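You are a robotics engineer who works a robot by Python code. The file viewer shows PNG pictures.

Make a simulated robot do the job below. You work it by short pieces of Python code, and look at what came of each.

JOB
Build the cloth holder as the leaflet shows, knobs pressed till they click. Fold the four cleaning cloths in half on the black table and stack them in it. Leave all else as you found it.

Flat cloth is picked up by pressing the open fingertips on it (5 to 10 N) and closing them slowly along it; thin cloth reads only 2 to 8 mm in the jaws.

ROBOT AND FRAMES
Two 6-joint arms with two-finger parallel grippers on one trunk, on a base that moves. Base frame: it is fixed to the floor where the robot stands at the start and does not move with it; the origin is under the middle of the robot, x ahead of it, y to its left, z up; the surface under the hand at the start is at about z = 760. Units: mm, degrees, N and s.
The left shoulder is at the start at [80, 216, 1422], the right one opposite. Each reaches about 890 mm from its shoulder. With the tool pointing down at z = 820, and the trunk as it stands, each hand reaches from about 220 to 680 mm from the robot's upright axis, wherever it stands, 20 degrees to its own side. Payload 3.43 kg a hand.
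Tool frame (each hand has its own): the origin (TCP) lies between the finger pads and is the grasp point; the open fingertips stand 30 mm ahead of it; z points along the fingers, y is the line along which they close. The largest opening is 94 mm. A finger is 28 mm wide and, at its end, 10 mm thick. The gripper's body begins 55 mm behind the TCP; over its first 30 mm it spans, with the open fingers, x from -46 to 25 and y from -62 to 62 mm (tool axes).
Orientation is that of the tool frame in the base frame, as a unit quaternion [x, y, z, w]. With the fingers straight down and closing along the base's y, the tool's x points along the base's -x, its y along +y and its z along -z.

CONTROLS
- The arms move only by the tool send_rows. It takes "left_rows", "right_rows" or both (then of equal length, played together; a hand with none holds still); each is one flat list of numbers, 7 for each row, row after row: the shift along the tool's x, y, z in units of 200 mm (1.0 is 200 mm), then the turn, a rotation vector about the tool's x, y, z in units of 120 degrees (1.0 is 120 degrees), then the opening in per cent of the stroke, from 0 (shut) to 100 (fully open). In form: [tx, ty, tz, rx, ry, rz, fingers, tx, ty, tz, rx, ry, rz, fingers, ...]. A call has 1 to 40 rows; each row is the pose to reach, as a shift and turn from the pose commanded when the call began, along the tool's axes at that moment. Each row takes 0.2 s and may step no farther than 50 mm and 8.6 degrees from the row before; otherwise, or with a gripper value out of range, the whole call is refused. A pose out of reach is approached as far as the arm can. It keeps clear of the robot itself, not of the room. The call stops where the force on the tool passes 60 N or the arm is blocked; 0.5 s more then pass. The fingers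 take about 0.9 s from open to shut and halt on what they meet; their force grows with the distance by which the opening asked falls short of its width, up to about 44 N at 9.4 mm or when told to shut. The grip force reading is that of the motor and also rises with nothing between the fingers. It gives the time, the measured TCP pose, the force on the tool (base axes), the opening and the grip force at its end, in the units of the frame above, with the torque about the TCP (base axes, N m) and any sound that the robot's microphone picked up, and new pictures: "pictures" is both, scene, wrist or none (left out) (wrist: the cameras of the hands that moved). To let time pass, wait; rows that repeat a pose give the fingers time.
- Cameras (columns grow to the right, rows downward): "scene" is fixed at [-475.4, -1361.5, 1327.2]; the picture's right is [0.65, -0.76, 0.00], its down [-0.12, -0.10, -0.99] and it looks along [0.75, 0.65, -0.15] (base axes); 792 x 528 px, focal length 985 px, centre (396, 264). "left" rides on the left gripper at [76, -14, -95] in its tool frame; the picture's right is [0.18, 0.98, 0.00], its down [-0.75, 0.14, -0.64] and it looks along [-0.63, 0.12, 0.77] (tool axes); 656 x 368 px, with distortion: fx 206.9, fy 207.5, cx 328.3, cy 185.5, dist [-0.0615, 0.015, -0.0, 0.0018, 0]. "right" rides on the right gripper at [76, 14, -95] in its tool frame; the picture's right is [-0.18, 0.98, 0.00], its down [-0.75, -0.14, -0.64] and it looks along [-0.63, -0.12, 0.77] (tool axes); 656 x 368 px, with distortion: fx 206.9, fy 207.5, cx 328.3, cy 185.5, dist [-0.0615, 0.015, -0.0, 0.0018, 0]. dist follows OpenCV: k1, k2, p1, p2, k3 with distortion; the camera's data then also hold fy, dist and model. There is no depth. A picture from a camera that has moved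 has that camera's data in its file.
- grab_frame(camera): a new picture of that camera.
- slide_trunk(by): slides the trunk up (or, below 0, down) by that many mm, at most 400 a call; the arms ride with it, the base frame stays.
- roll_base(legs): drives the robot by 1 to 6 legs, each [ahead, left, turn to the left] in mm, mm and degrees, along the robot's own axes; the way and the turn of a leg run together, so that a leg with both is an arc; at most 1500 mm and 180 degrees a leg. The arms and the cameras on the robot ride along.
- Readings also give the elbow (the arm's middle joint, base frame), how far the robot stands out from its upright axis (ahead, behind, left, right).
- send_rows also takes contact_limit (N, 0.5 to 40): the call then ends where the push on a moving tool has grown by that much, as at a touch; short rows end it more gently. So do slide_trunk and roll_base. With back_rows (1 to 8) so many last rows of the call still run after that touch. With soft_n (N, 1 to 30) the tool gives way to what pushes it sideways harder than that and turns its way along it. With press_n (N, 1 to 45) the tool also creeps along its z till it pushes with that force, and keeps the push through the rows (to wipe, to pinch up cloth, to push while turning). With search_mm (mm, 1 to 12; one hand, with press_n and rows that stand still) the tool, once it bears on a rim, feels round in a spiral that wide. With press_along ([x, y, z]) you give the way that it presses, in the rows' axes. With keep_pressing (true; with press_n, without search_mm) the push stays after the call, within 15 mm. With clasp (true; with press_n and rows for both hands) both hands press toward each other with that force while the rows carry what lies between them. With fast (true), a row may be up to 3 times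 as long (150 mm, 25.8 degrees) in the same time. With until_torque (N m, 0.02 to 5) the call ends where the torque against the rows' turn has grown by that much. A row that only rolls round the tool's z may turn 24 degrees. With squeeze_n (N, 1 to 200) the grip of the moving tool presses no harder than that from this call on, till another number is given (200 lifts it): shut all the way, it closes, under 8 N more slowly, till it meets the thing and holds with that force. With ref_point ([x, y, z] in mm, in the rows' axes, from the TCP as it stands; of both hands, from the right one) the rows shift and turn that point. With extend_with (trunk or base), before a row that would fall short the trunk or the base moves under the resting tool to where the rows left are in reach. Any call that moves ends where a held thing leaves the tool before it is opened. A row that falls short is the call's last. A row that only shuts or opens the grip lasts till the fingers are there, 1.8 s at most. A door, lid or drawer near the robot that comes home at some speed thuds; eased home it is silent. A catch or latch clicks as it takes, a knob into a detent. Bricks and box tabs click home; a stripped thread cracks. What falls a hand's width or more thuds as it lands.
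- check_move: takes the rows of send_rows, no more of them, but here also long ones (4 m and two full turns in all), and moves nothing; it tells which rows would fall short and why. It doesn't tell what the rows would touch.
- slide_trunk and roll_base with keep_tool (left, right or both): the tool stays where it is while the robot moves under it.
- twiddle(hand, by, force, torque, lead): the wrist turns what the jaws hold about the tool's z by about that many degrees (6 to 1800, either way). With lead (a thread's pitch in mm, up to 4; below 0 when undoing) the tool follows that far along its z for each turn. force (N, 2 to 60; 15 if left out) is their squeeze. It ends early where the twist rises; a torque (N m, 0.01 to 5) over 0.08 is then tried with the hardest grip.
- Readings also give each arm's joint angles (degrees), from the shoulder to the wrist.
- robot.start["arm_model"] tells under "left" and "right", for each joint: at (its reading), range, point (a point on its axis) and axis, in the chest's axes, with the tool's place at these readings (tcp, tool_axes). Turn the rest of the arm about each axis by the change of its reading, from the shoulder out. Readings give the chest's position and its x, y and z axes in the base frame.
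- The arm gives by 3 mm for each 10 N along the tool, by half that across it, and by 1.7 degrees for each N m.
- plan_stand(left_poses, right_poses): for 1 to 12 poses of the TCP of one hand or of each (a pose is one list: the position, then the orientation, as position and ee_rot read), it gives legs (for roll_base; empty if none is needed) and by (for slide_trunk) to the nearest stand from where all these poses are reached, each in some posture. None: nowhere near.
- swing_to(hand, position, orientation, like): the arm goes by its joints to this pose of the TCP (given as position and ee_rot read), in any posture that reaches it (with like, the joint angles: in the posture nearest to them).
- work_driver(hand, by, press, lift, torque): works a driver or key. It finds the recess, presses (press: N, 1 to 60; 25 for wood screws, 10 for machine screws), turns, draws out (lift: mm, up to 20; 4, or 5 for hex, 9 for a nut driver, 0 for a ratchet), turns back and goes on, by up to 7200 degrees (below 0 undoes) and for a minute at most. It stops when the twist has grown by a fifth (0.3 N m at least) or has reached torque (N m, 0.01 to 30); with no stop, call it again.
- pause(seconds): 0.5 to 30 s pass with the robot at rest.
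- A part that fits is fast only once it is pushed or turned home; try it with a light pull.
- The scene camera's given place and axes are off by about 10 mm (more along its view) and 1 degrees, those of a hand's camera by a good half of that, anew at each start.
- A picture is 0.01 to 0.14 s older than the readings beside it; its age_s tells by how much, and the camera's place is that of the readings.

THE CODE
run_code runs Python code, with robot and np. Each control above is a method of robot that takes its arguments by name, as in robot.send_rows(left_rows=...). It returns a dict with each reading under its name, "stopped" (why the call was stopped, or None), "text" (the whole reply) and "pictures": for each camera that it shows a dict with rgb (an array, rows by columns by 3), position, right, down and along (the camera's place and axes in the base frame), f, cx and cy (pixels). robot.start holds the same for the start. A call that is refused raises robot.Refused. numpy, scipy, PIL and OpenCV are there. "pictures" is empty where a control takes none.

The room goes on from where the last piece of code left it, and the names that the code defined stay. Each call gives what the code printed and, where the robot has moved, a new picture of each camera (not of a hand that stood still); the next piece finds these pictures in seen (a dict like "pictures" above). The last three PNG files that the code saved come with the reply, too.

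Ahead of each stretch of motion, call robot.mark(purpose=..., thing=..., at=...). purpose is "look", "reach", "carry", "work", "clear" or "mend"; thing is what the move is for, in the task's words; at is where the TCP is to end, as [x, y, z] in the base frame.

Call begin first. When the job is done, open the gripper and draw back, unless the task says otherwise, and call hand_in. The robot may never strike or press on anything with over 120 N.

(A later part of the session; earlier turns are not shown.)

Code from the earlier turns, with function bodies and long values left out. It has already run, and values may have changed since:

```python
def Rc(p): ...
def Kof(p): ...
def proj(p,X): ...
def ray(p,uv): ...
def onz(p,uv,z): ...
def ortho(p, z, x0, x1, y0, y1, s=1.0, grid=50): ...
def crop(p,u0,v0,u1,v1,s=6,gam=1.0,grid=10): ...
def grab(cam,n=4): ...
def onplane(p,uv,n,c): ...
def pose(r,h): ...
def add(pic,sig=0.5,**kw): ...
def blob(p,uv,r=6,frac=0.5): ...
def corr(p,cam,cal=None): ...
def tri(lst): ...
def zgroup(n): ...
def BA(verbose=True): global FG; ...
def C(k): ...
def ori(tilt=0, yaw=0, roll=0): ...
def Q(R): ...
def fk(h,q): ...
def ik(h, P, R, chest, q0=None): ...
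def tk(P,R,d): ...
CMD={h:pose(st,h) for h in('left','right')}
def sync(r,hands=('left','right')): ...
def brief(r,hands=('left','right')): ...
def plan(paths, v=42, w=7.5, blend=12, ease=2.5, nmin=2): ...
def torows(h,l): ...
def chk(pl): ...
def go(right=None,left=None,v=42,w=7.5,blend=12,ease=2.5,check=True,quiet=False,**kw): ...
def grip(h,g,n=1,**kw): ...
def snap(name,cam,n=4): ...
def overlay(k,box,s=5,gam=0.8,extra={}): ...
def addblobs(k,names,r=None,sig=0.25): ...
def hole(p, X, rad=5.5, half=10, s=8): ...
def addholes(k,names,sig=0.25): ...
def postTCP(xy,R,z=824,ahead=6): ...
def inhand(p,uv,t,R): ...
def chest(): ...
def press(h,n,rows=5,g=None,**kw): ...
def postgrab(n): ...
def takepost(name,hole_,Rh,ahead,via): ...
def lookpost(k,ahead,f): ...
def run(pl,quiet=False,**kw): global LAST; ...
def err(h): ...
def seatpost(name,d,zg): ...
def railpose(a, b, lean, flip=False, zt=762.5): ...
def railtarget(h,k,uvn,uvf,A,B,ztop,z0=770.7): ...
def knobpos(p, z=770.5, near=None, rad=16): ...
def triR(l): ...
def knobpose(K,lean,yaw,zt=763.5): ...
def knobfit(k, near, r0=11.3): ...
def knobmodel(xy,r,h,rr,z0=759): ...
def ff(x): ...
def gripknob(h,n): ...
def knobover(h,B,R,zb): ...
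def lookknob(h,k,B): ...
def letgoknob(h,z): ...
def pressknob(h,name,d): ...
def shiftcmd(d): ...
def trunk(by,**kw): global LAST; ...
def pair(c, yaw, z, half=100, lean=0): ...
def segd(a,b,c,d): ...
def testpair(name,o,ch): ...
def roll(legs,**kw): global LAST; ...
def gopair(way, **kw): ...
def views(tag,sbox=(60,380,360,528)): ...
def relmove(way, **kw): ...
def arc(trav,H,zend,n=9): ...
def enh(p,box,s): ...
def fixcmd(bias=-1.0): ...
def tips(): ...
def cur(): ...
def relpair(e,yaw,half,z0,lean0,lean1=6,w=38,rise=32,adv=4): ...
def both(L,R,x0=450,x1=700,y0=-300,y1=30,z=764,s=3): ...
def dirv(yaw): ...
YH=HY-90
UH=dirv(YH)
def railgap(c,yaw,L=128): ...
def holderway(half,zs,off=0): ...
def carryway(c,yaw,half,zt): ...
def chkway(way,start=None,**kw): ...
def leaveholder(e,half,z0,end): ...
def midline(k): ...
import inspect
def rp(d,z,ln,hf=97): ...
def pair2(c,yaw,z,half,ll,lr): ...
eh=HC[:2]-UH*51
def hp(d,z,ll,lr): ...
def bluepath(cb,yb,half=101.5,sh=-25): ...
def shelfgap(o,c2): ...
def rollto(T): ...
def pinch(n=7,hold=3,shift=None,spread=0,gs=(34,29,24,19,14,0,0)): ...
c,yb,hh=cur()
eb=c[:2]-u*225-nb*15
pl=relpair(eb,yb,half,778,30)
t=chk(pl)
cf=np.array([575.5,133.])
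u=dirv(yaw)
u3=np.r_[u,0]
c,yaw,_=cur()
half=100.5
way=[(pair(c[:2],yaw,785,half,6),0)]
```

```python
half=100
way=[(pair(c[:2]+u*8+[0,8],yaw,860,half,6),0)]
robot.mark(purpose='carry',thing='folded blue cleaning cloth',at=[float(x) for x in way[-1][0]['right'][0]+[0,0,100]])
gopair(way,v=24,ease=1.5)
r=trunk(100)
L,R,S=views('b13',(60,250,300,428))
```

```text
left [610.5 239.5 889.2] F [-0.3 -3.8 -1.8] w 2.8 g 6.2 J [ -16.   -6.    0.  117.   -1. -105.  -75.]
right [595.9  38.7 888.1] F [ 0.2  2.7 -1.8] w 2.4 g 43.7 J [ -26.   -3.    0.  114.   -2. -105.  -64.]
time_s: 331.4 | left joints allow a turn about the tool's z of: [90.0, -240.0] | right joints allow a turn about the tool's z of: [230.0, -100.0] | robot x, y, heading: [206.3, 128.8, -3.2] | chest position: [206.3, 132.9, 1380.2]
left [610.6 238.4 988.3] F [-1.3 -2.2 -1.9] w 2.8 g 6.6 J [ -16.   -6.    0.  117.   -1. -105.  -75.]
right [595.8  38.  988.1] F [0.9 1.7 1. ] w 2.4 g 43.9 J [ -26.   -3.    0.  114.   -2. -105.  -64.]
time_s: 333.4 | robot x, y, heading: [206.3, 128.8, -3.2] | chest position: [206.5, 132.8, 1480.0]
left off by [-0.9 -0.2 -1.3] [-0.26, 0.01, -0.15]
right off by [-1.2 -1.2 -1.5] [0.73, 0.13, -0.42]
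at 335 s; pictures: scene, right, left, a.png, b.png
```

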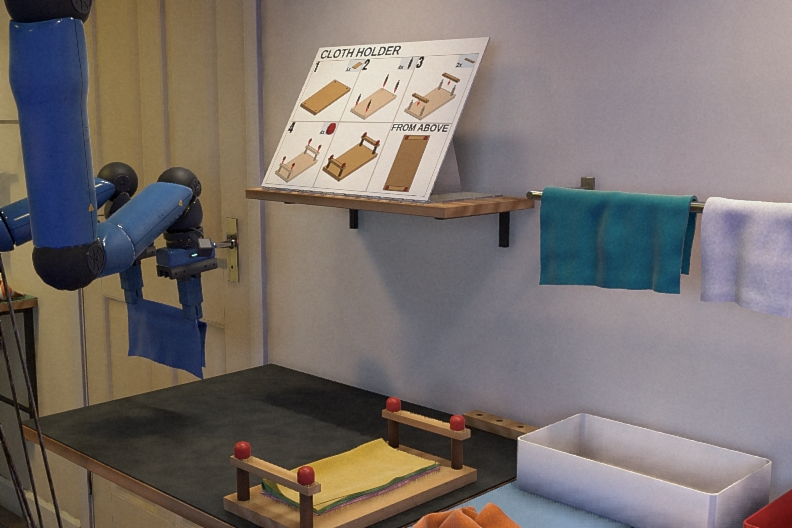

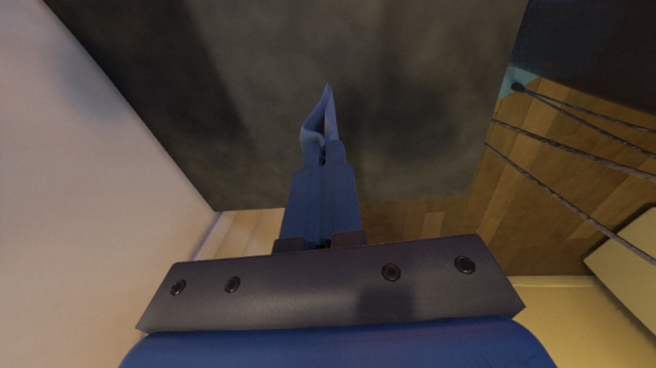

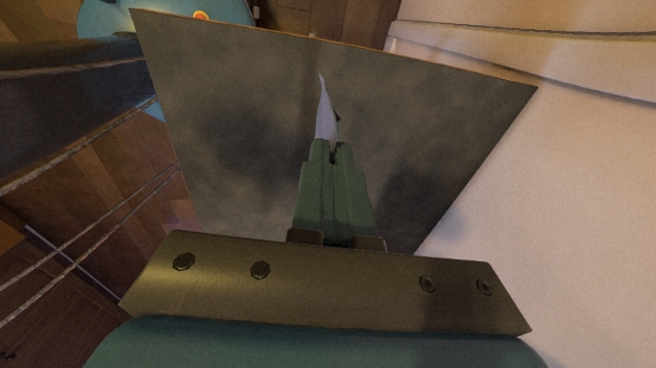

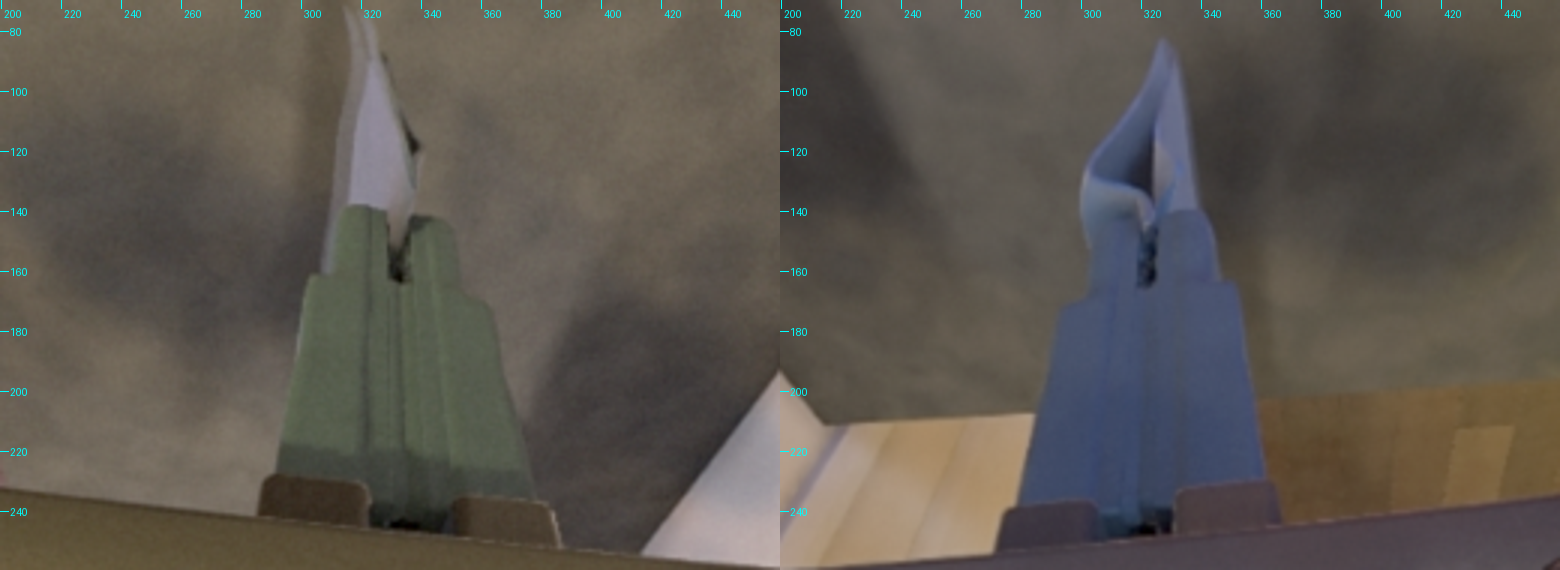

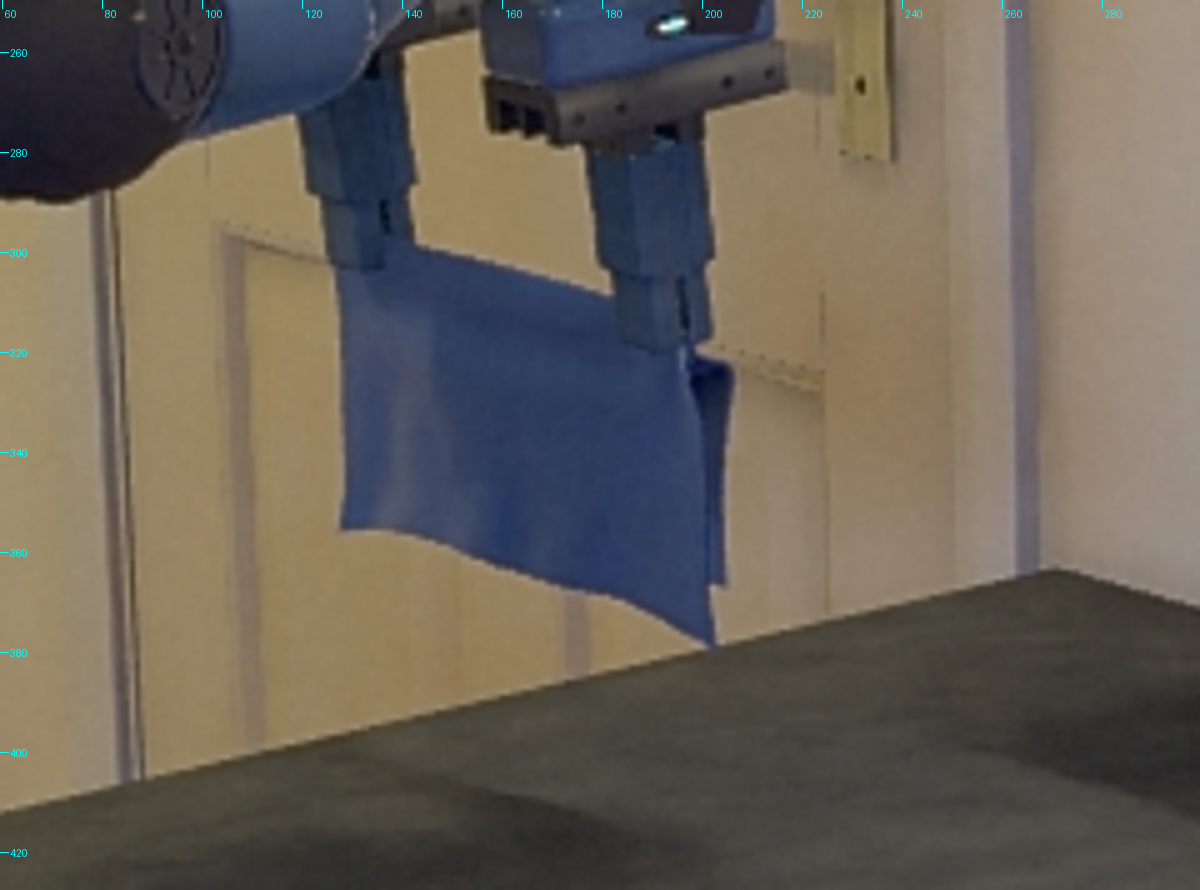

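```python
robot.mark(purpose='carry',thing='folded blue cleaning cloth',at=[535.0,-340.0,989.0])
r=rollto([186,-140,-19])
fixcmd(); c,yaw,hh=cur(); print(c,yaw,hh)
ch=chest()
W=[(c[:2],yaw),([553,-265],-52),([549,-305],-86),(eh,YH)]
print([round(railgap(np.array(p,float),y)) for p,y in W])
for d,z,ll,lr in ((0,950,6,-12),(80,934,8,-24),(112,922,8,-29),(113,909,8,-32),(95,884,10,-30),(55,850,18,-12),(20,828,26,4),(-1,819,30,12),(-24,850,26,14)): testpair('%d %d %d'%(d,z,lr),hp(d,z,ll,lr),ch)
```

```text
left [ 604.5 -141.6  989.1] F [-2.1 -1.7 -0.1] w 2.8 g 7.2 J [ -16.   -6.    0.  117.   -1. -105.  -75.]
right [ 537.6 -331.3  987.8] F [1.6 1.2 0.7] w 2.4 g 44.2 J [ -26.   -3.    0.  114.   -2. -105.  -64.]
time_s: 337.3 | robot x, y, heading: [188.9, -138.8, -18.3] | chest position: [186.1, -138.8, 1480.0]
left off by [-0.2  1.1 -0.5] [-0.2, 0.03, -0.16]
right off by [-0.9  0.1 -1.8] [0.58, -0.1, 0.22]
[ 574.  -237.5  959.6] -19.425814769024157 100.5754691761366
[126, 46, 15, 12]
0 950 -12  l [ -32.   23.   78.    4.  -96. -133.] e0 r [ -11.  -16.  123.   13. -108.    0.] e0 gap 193
80 934 -24  l [ -37.   34.   57.    5.  -85. -128.] e0 r [  15.  -11.  113.   23. -113.  -23.] e0 gap 201
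112 922 -29  l [ -39.   41.   43.    5.  -77. -127.] e0 r [  23.   -6.  105.   25. -115.  -30.] e1 gap 201
113 909 -32  l [ -39.   42.   38.    5.  -73. -127.] e0 r [  24.   -5.  101.   27. -114.  -32.] e0 gap 201
95 884 -30  l [ -37.   38.   40.    6.  -70. -130.] e0 r [  21.   -7.   99.   25. -108.  -31.] e0 gap 201
55 850 -12  l [ -32.   27.   52.   13.  -66. -137.] e0 r [  1. -15. 104.  12. -93. -16.] e0 gap 201
20 828 4  l [ -27.   19.   57.   22.  -60. -147.] e0 r [-22. -16. 102.  -4. -87.   7.] e0 gap 198
-1 819 12  l [ -23.   16.   59.   28.  -58. -153.] e0 r [-33. -13.  97. -11. -88.  19.] e0 gap 178
-24 850 14  l [ -22.   13.   71.   22.  -69. -148.] e0 r [-39. -13. 102. -13. -95.  24.] e0 gap 158
at 337 s; pictures: scene, right, left
```

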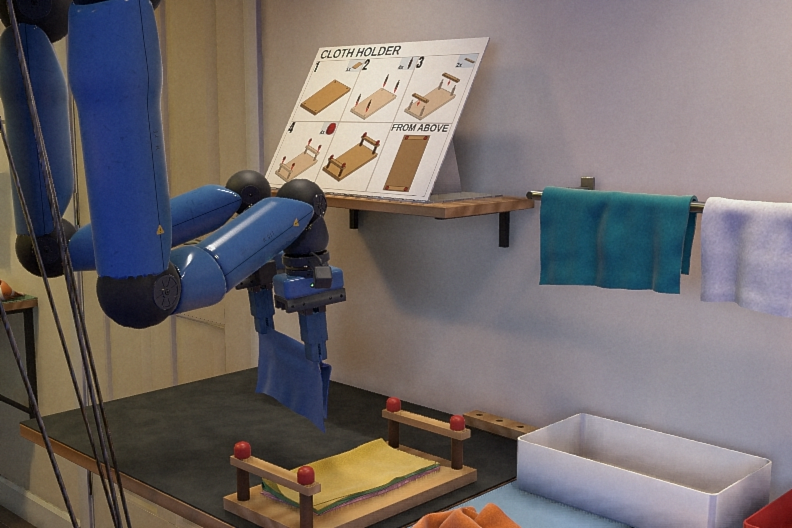

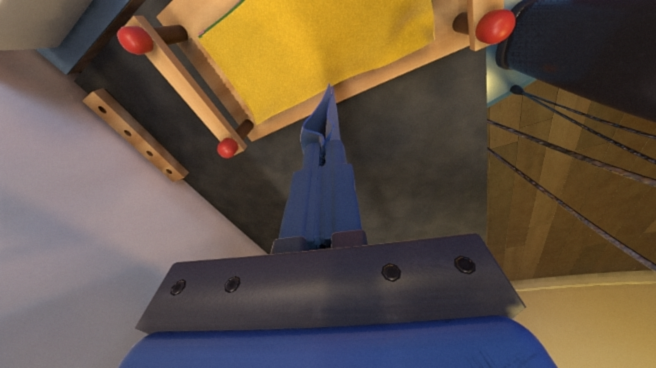

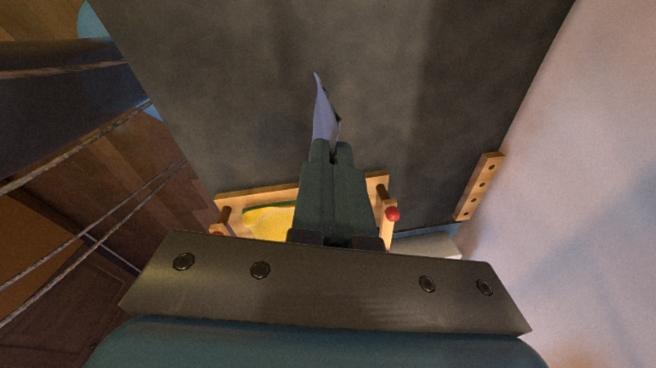

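```python
half=100.2
way=[(pair2([555,-262],-52,962,half,6,3),0),(pair2([549,-302],-86,960,half,6,-5),0),(hp(0,953,6,-11),0),(hp(75,937,8,-22),0),(hp(112,922,8,-28),0)]
robot.mark(purpose='carry',thing='folded blue cleaning cloth',at=[float(x) for x in way[-1][0]['right'][0]])
gopair(way,v=30,ease=3)
err('left'); err('right')
L,R,S=views('b14',(200,330,500,528))
```

```text
left [ 638.4 -468.5  951.9] F [0.  1.9 0. ] w 2.8 g 6.8 J [ -39.   40.    0.   44.    5.  -77. -127.]
right [ 438.8 -475.   945.8] F [ 2.  -0.5 -0.4] w 2.4 g 44.2 J [  22.   -6.    0.  105.   25. -115.  -30.]
time_s: 341.6 | left joints allow a turn about the tool's z of: [40.0, -300.0] | right joints allow a turn about the tool's z of: [200.0, -140.0] | robot x, y, heading: [188.9, -138.5, -18.3] | chest position: [186.8, -136.4, 1480.0]
left off by [-0.7  2.1  0.2] [-0.25, 0.22, -0.08]
right off by [ 0.9  1.6 -2.7] [0.6, -0.1, 0.05]
at 342 s; pictures: scene, right, left, a.png, b.png
```

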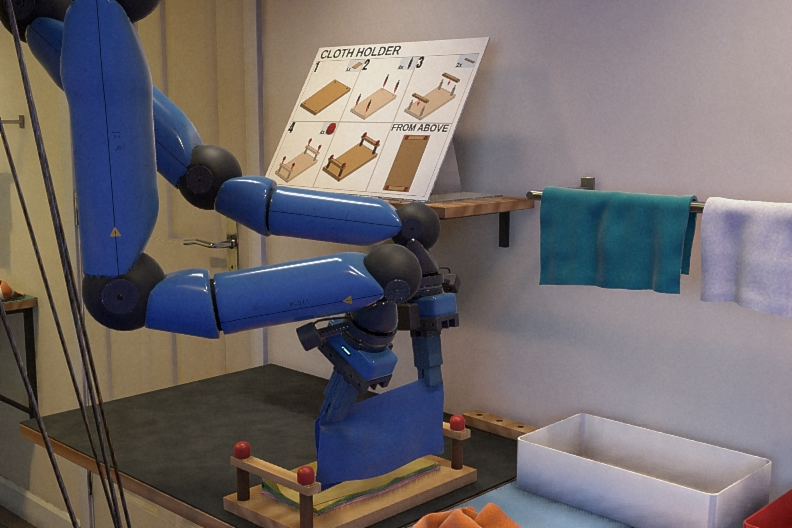

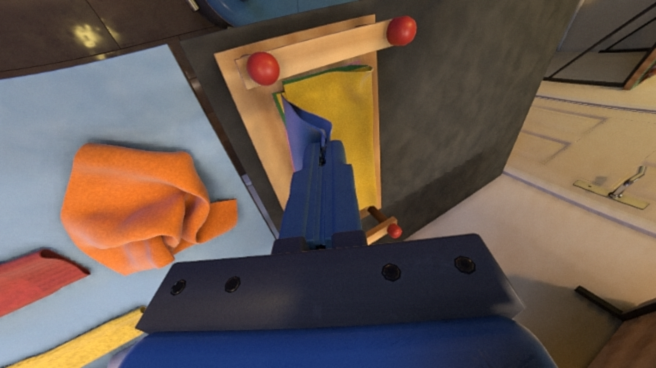

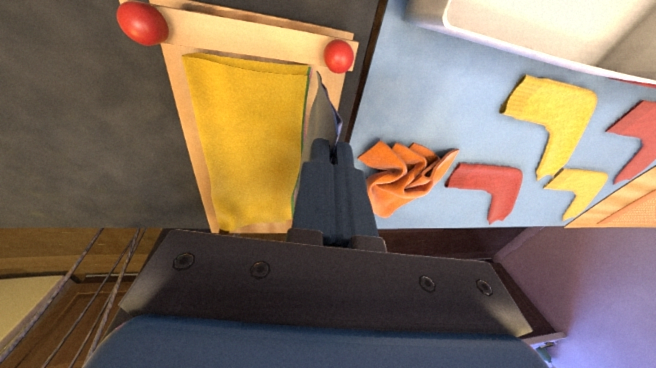

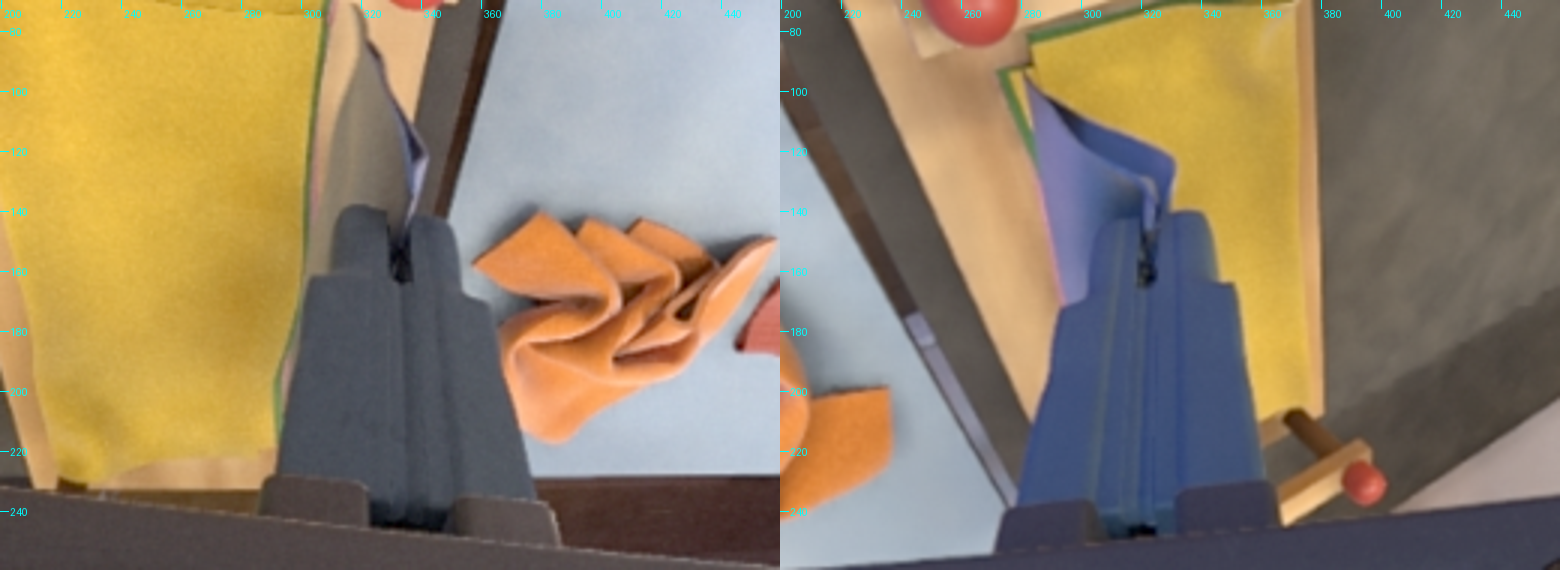

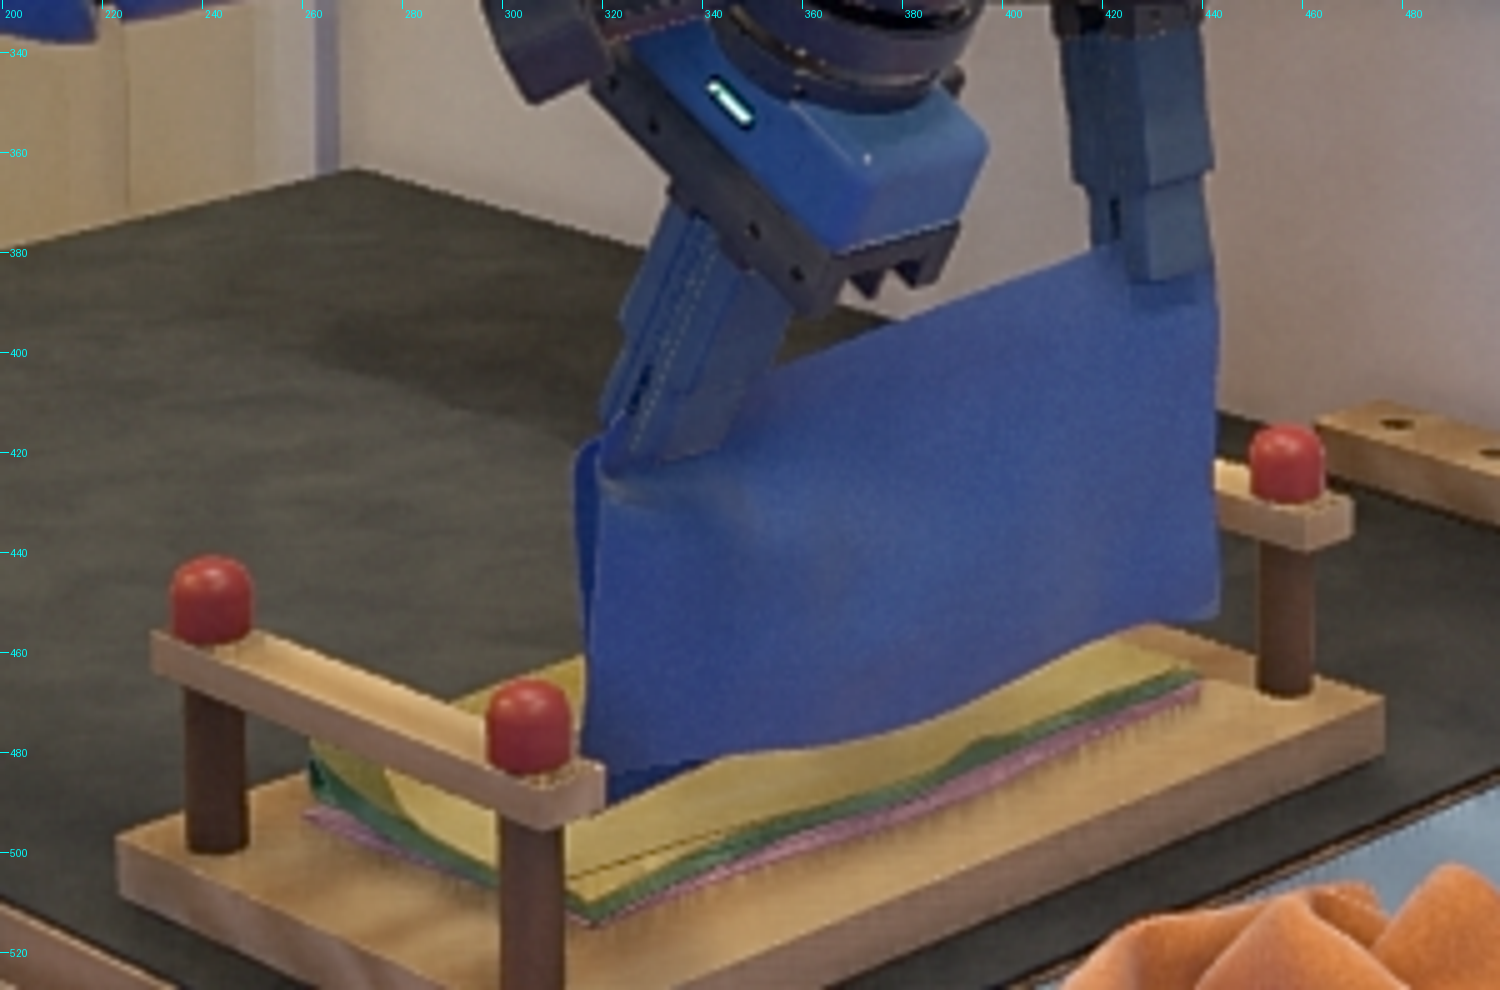

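```python
def hq(d,zl,zr,ll,lr): return {'left':pair(eh+UH*d,YH,zl,half,ll)['left'],'right':pair(eh+UH*d,YH,zr,half,lr)['right']}
way=[(hq(*a),0) for a in ((113,909,909,8,-30),(95,884,884,10,-28),(55,851,850,18,-12),(20,830,827,26,4),(-1,821,816,30,12))]
robot.mark(purpose='carry',thing='folded blue cleaning cloth',at=[float(x) for x in way[-1][0]['right'][0]])
gopair(way,v=18,blend=10)
L,R,S=views('b15',(200,380,500,528))
```

```text
left [ 646.4 -345.9  846.4] F [-2.8  0.5  0.9] w 2.8 g 6.9 J [ -23.   16.    0.   60.   28.  -59. -153.]
right [ 447.  -340.8  844.3] F [ 3.5 -1.   0.7] w 2.4 g 44.2 J [-33. -14.   0.  97. -11. -87.  19.]
time_s: 345.3 | left joints allow a turn about the tool's z of: [20.0, -320.0] | right joints allow a turn about the tool's z of: [150.0, -190.0] | robot x, y, heading: [188.9, -138.5, -18.3] | chest position: [186.7, -136.6, 1480.0]
at 345 s; pictures: scene, right, left, a.png, b.png
```

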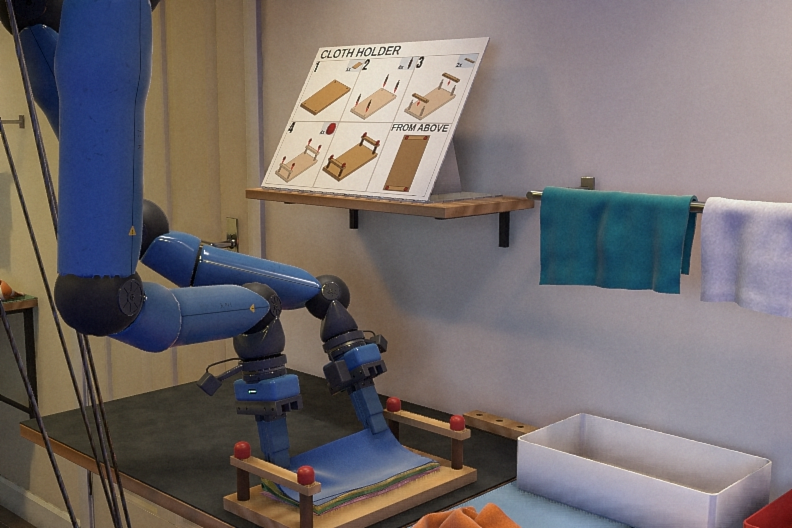

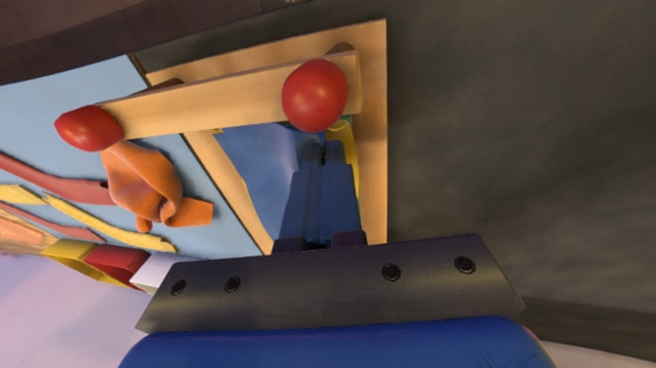

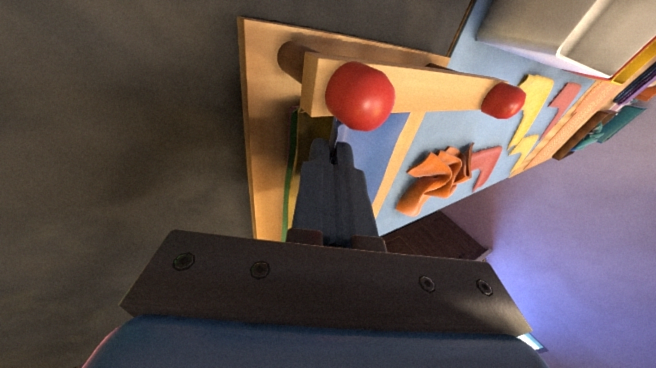

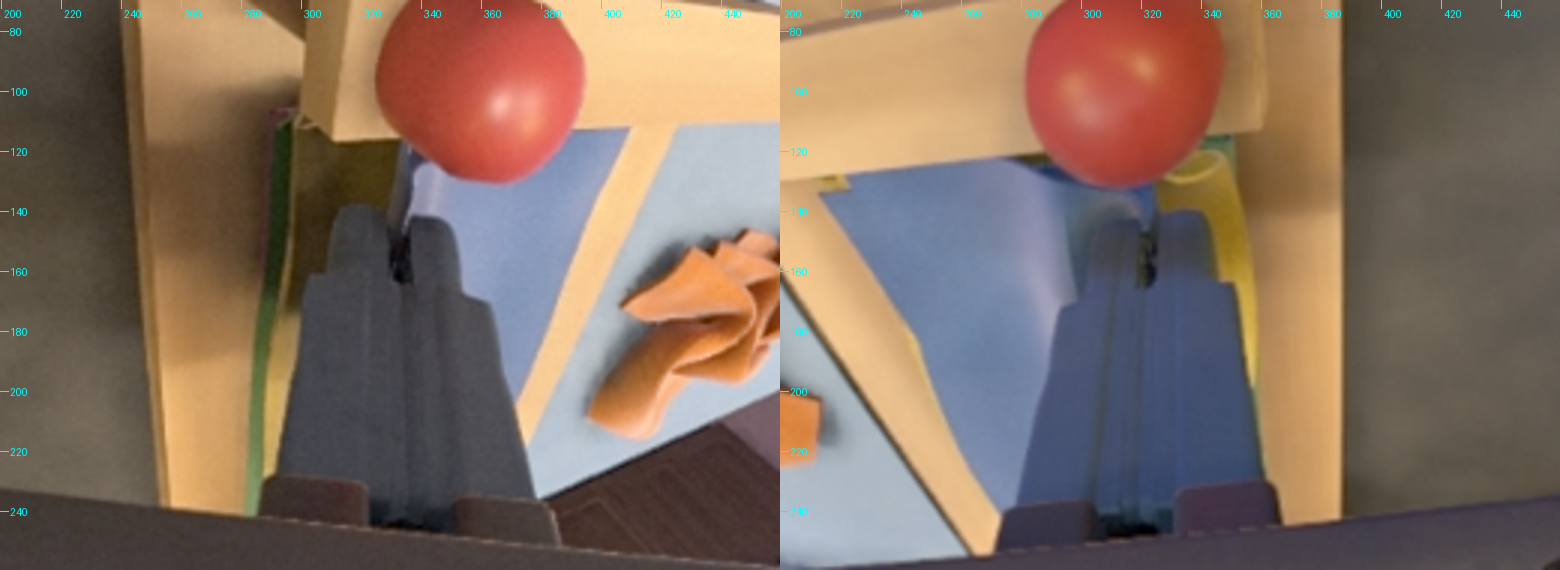

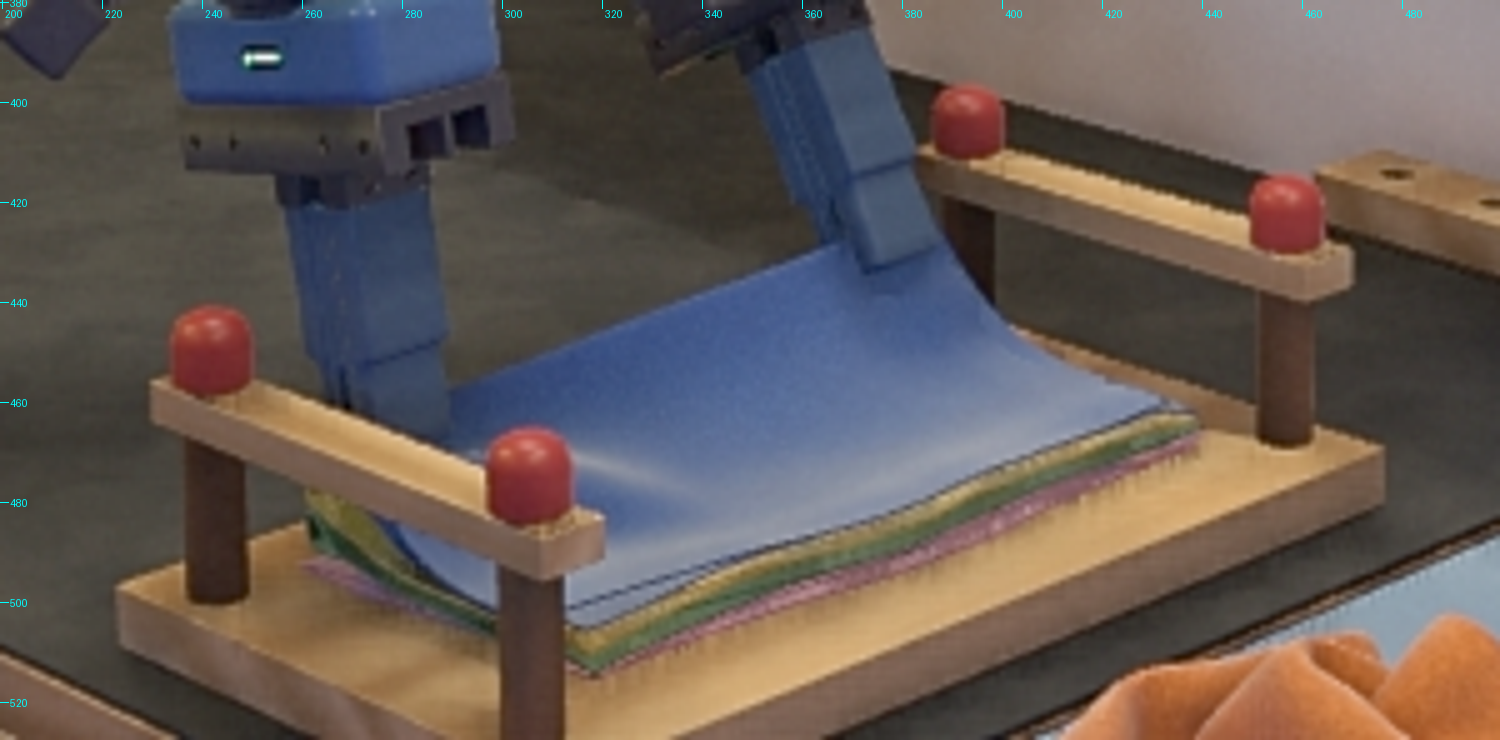

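```python
seq=[(-1,0,30,12,12),(-3,2,30,12,24),(-6,6,30,12,30),(-12,15,29,13,38),(-22,32,26,14,38),(-34,52,20,14,38)]
pl={'left':[],'right':[]}
for d,z,ll,lr,g in seq:
    o=hq(d,821+z,816+z,ll,lr)
    for h in pl: pl[h].append((o[h][0],o[h][1],g))
t=chk(pl); print(t[:300])
if 'every row' in t:
    robot.mark(purpose='clear',thing='folded blue cleaning cloth',at=[float(x) for x in pl['right'][-1][0]])
    run(pl)
    L,R,S=views('b16',(200,380,500,528))
```

```text
every row is in reach
left [ 648.6 -316.7  900.7] F [-0.7  1.  -1. ] w 38.1 g 0.1 J [ -23.   13.    0.   76.   16.  -77. -144.]
right [ 448.  -307.1  896.4] F [ 1.4 -0.5 -0.7] w 37.4 g 0.1 J [-41. -12.   0. 105. -12. -98.  25.]
time_s: 347.3 | left joints allow a turn about the tool's z of: [20.0, -310.0] | right joints allow a turn about the tool's z of: [140.0, -190.0] | robot x, y, heading: [188.9, -138.5, -18.3] | chest position: [186.7, -136.3, 1479.9]
at 347 s; pictures: scene, right, left, a.png, b.png
```

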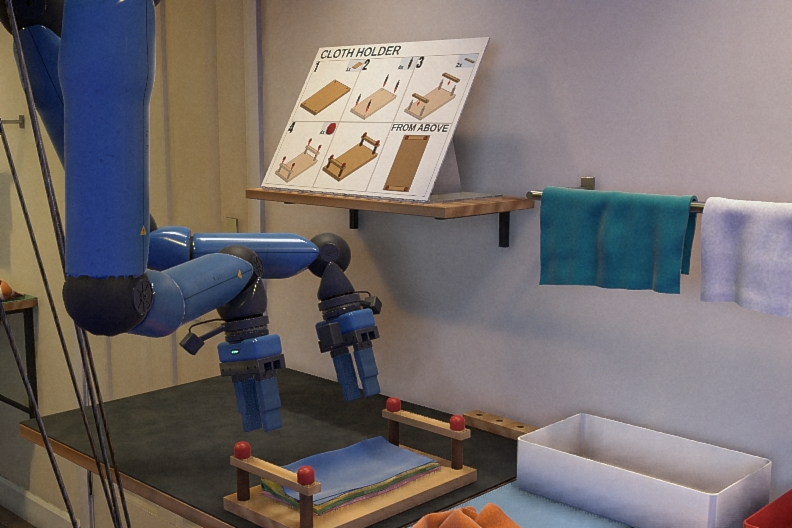

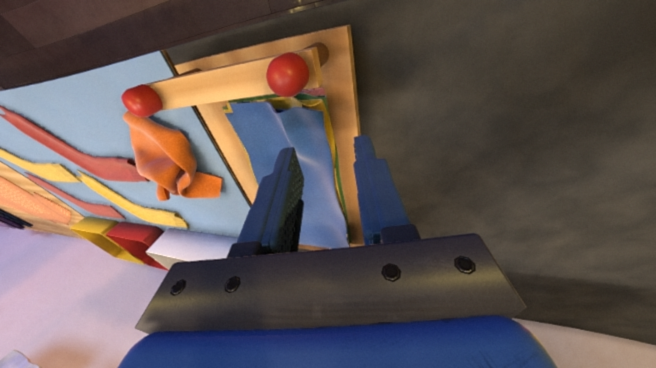

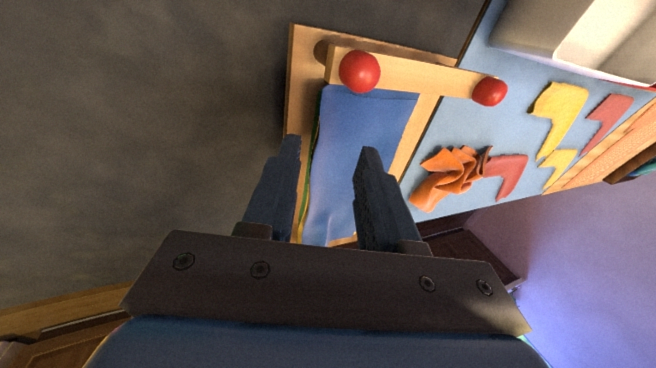

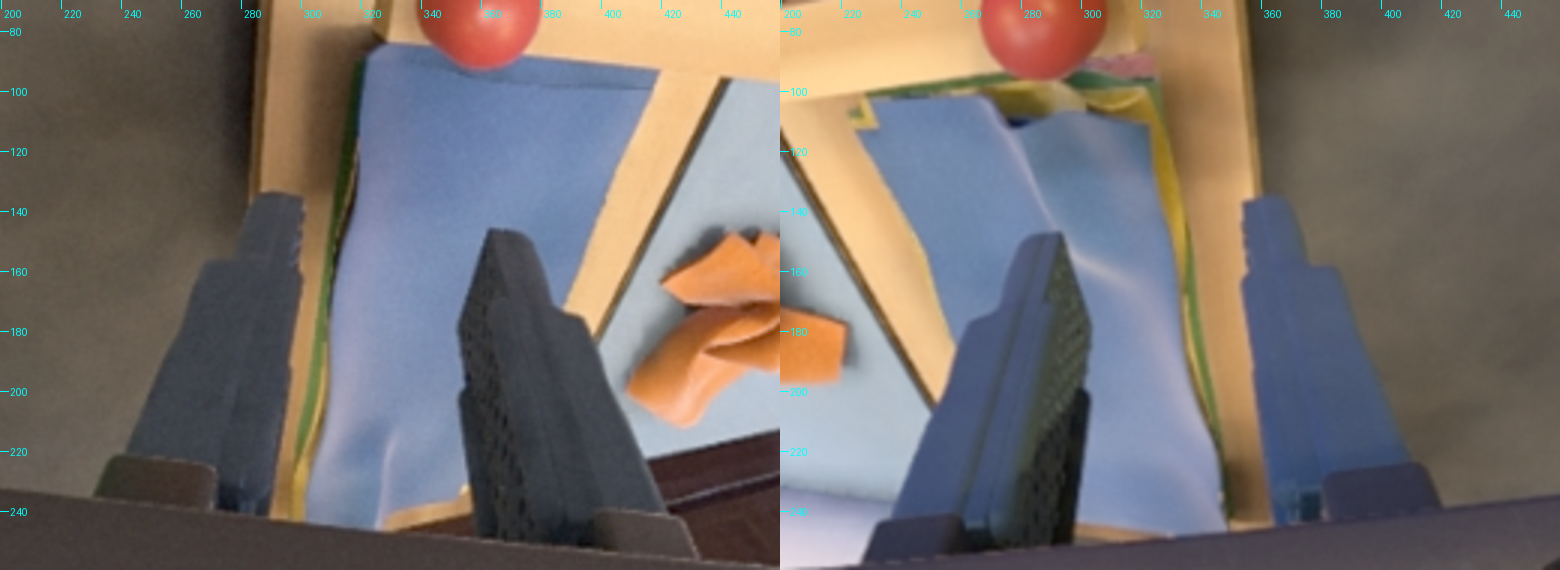

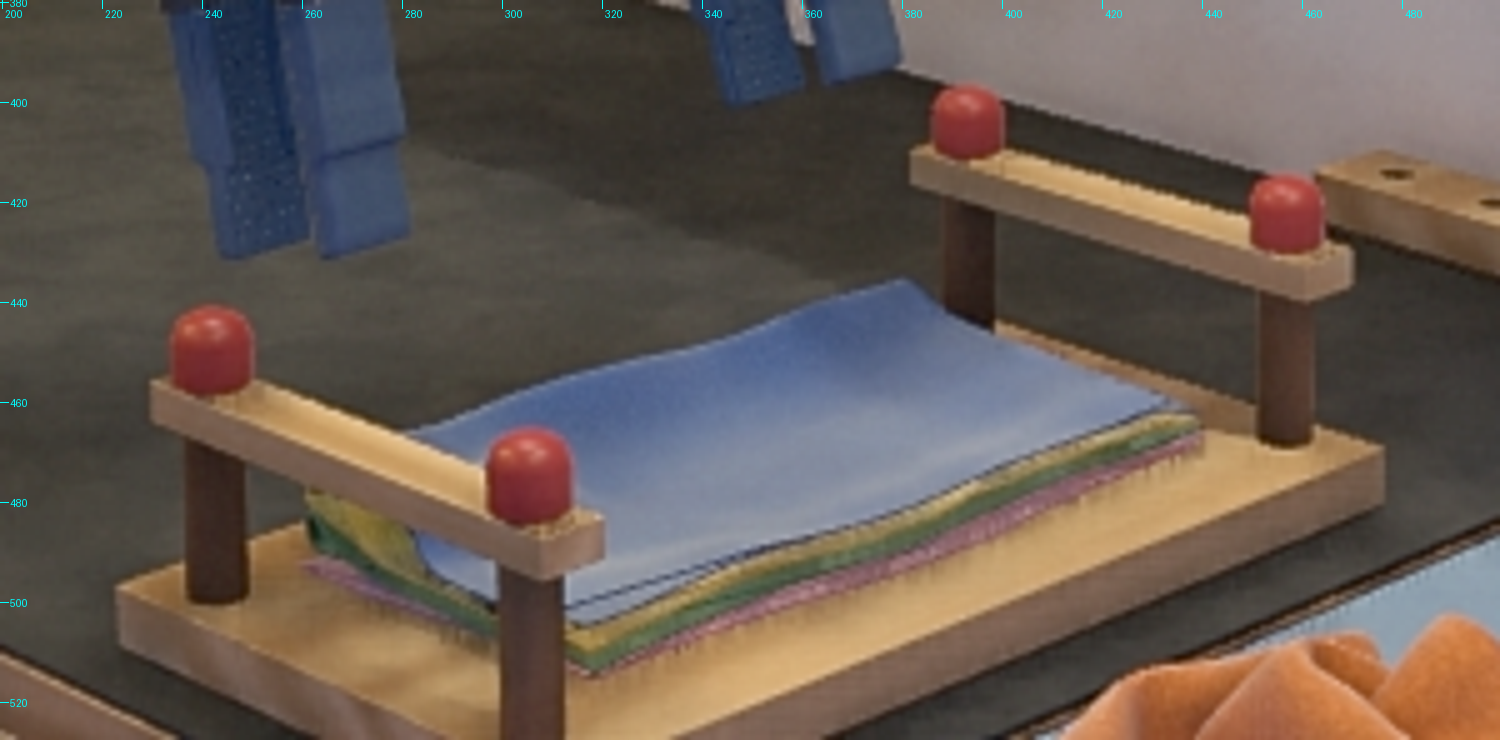

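```python
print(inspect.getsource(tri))
both(L,R,370,720,-510,-300,808,3)
for nm,pr,pl_,ps in (('blue fold near corner',(322.5,111),None,None),):
    pass
for z in (805,812,820):
    print(z,'R ridge',[onz(R,q,z)[0][:2].round(0) for q in ((274,110),(290,140),(297,156),(313,164))],'L ridge',[onz(L,q,z)[0][:2].round(0) for q in ((330,213),(328,230),(328,244))])
print('far fold corner',tri([L,S],[(322,87),(380.5,435.5)]))
```

```text
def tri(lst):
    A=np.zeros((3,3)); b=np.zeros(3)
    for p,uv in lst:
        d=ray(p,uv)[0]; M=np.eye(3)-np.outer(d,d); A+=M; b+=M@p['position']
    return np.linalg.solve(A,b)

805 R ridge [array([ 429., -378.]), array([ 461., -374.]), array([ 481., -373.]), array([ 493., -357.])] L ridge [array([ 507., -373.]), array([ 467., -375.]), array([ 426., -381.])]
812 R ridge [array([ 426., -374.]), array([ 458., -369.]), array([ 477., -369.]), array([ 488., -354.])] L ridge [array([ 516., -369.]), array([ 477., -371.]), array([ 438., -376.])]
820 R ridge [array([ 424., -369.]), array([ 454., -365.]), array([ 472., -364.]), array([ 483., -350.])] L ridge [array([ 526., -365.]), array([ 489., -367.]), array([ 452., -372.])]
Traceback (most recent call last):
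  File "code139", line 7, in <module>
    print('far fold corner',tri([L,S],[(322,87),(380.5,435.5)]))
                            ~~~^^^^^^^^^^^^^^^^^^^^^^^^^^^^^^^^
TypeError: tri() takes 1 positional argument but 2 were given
at 347 s; pictures: c.png
```

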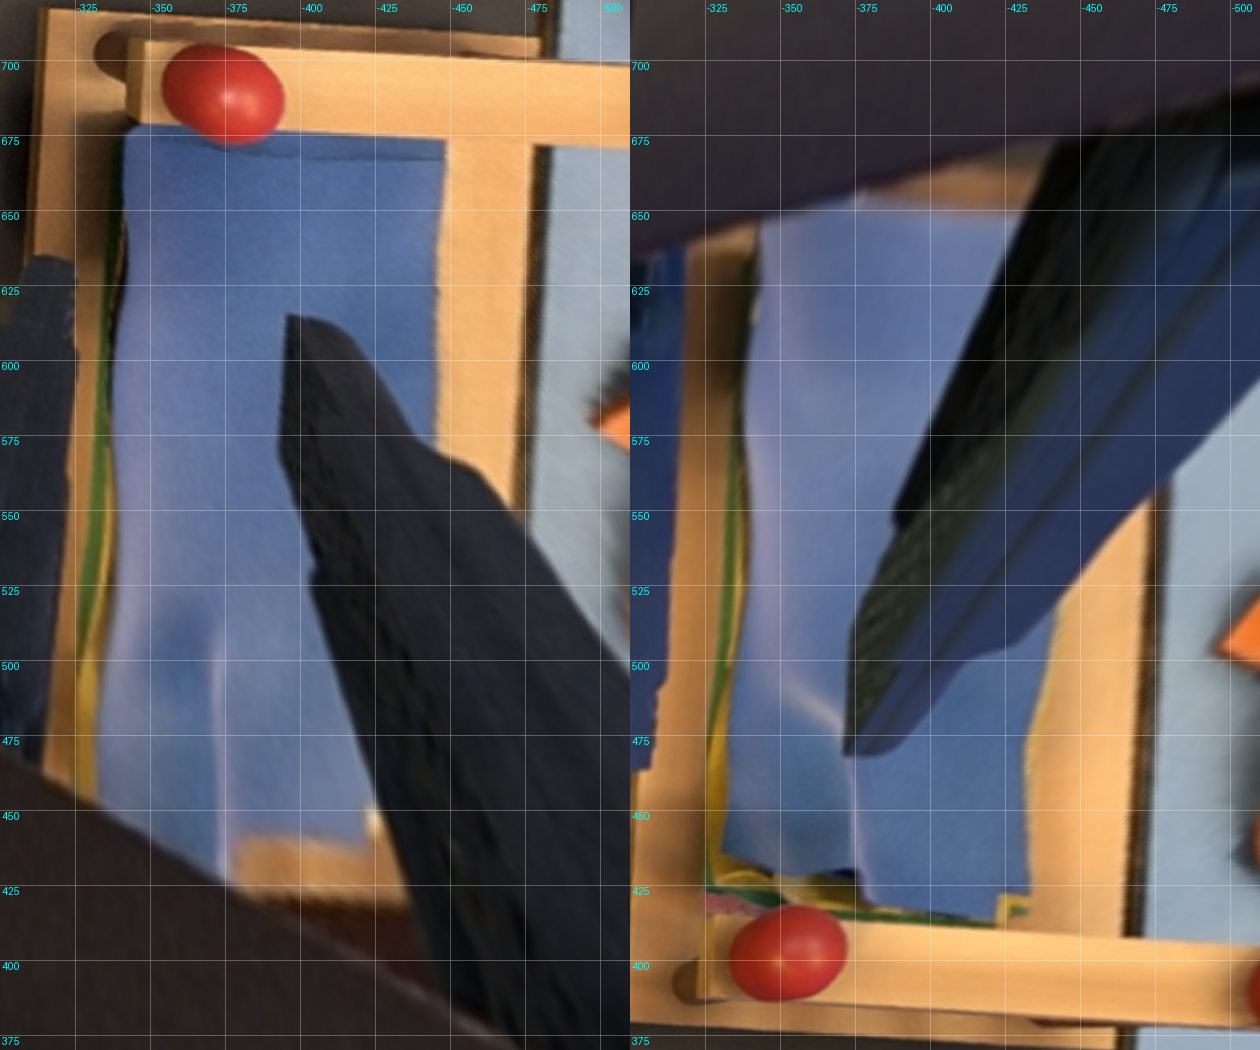

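```python
fixcmd()
robot.mark(purpose='mend',thing='pucker in the blue cleaning cloth',at=[float(x) for x in rp(44,802,10)[0]])
go(right=[rp(15,862,12),rp(44,835,10),rp(44,802,10)],v=20,blend=8,ease=2.5)
err('right')
L,R,S=views('b17',(200,380,500,528))
```

```text
right [ 447.7 -389.7  830.1] F [0.5 0.8 2.5] w 37.4 g 0.1 J [-21. -14.   0.  95. -10. -82.   7.]
time_s: 349.4 | right joints allow a turn about the tool's z of: [160.0, -180.0] | robot x, y, heading: [188.9, -138.5, -18.3] | chest position: [186.8, -136.4, 1480.0]
right off by [ 1.3 -0.  -1.4] [0.47, -0.1, -0.06]
at 350 s; pictures: scene, right, a.png, b.png
```

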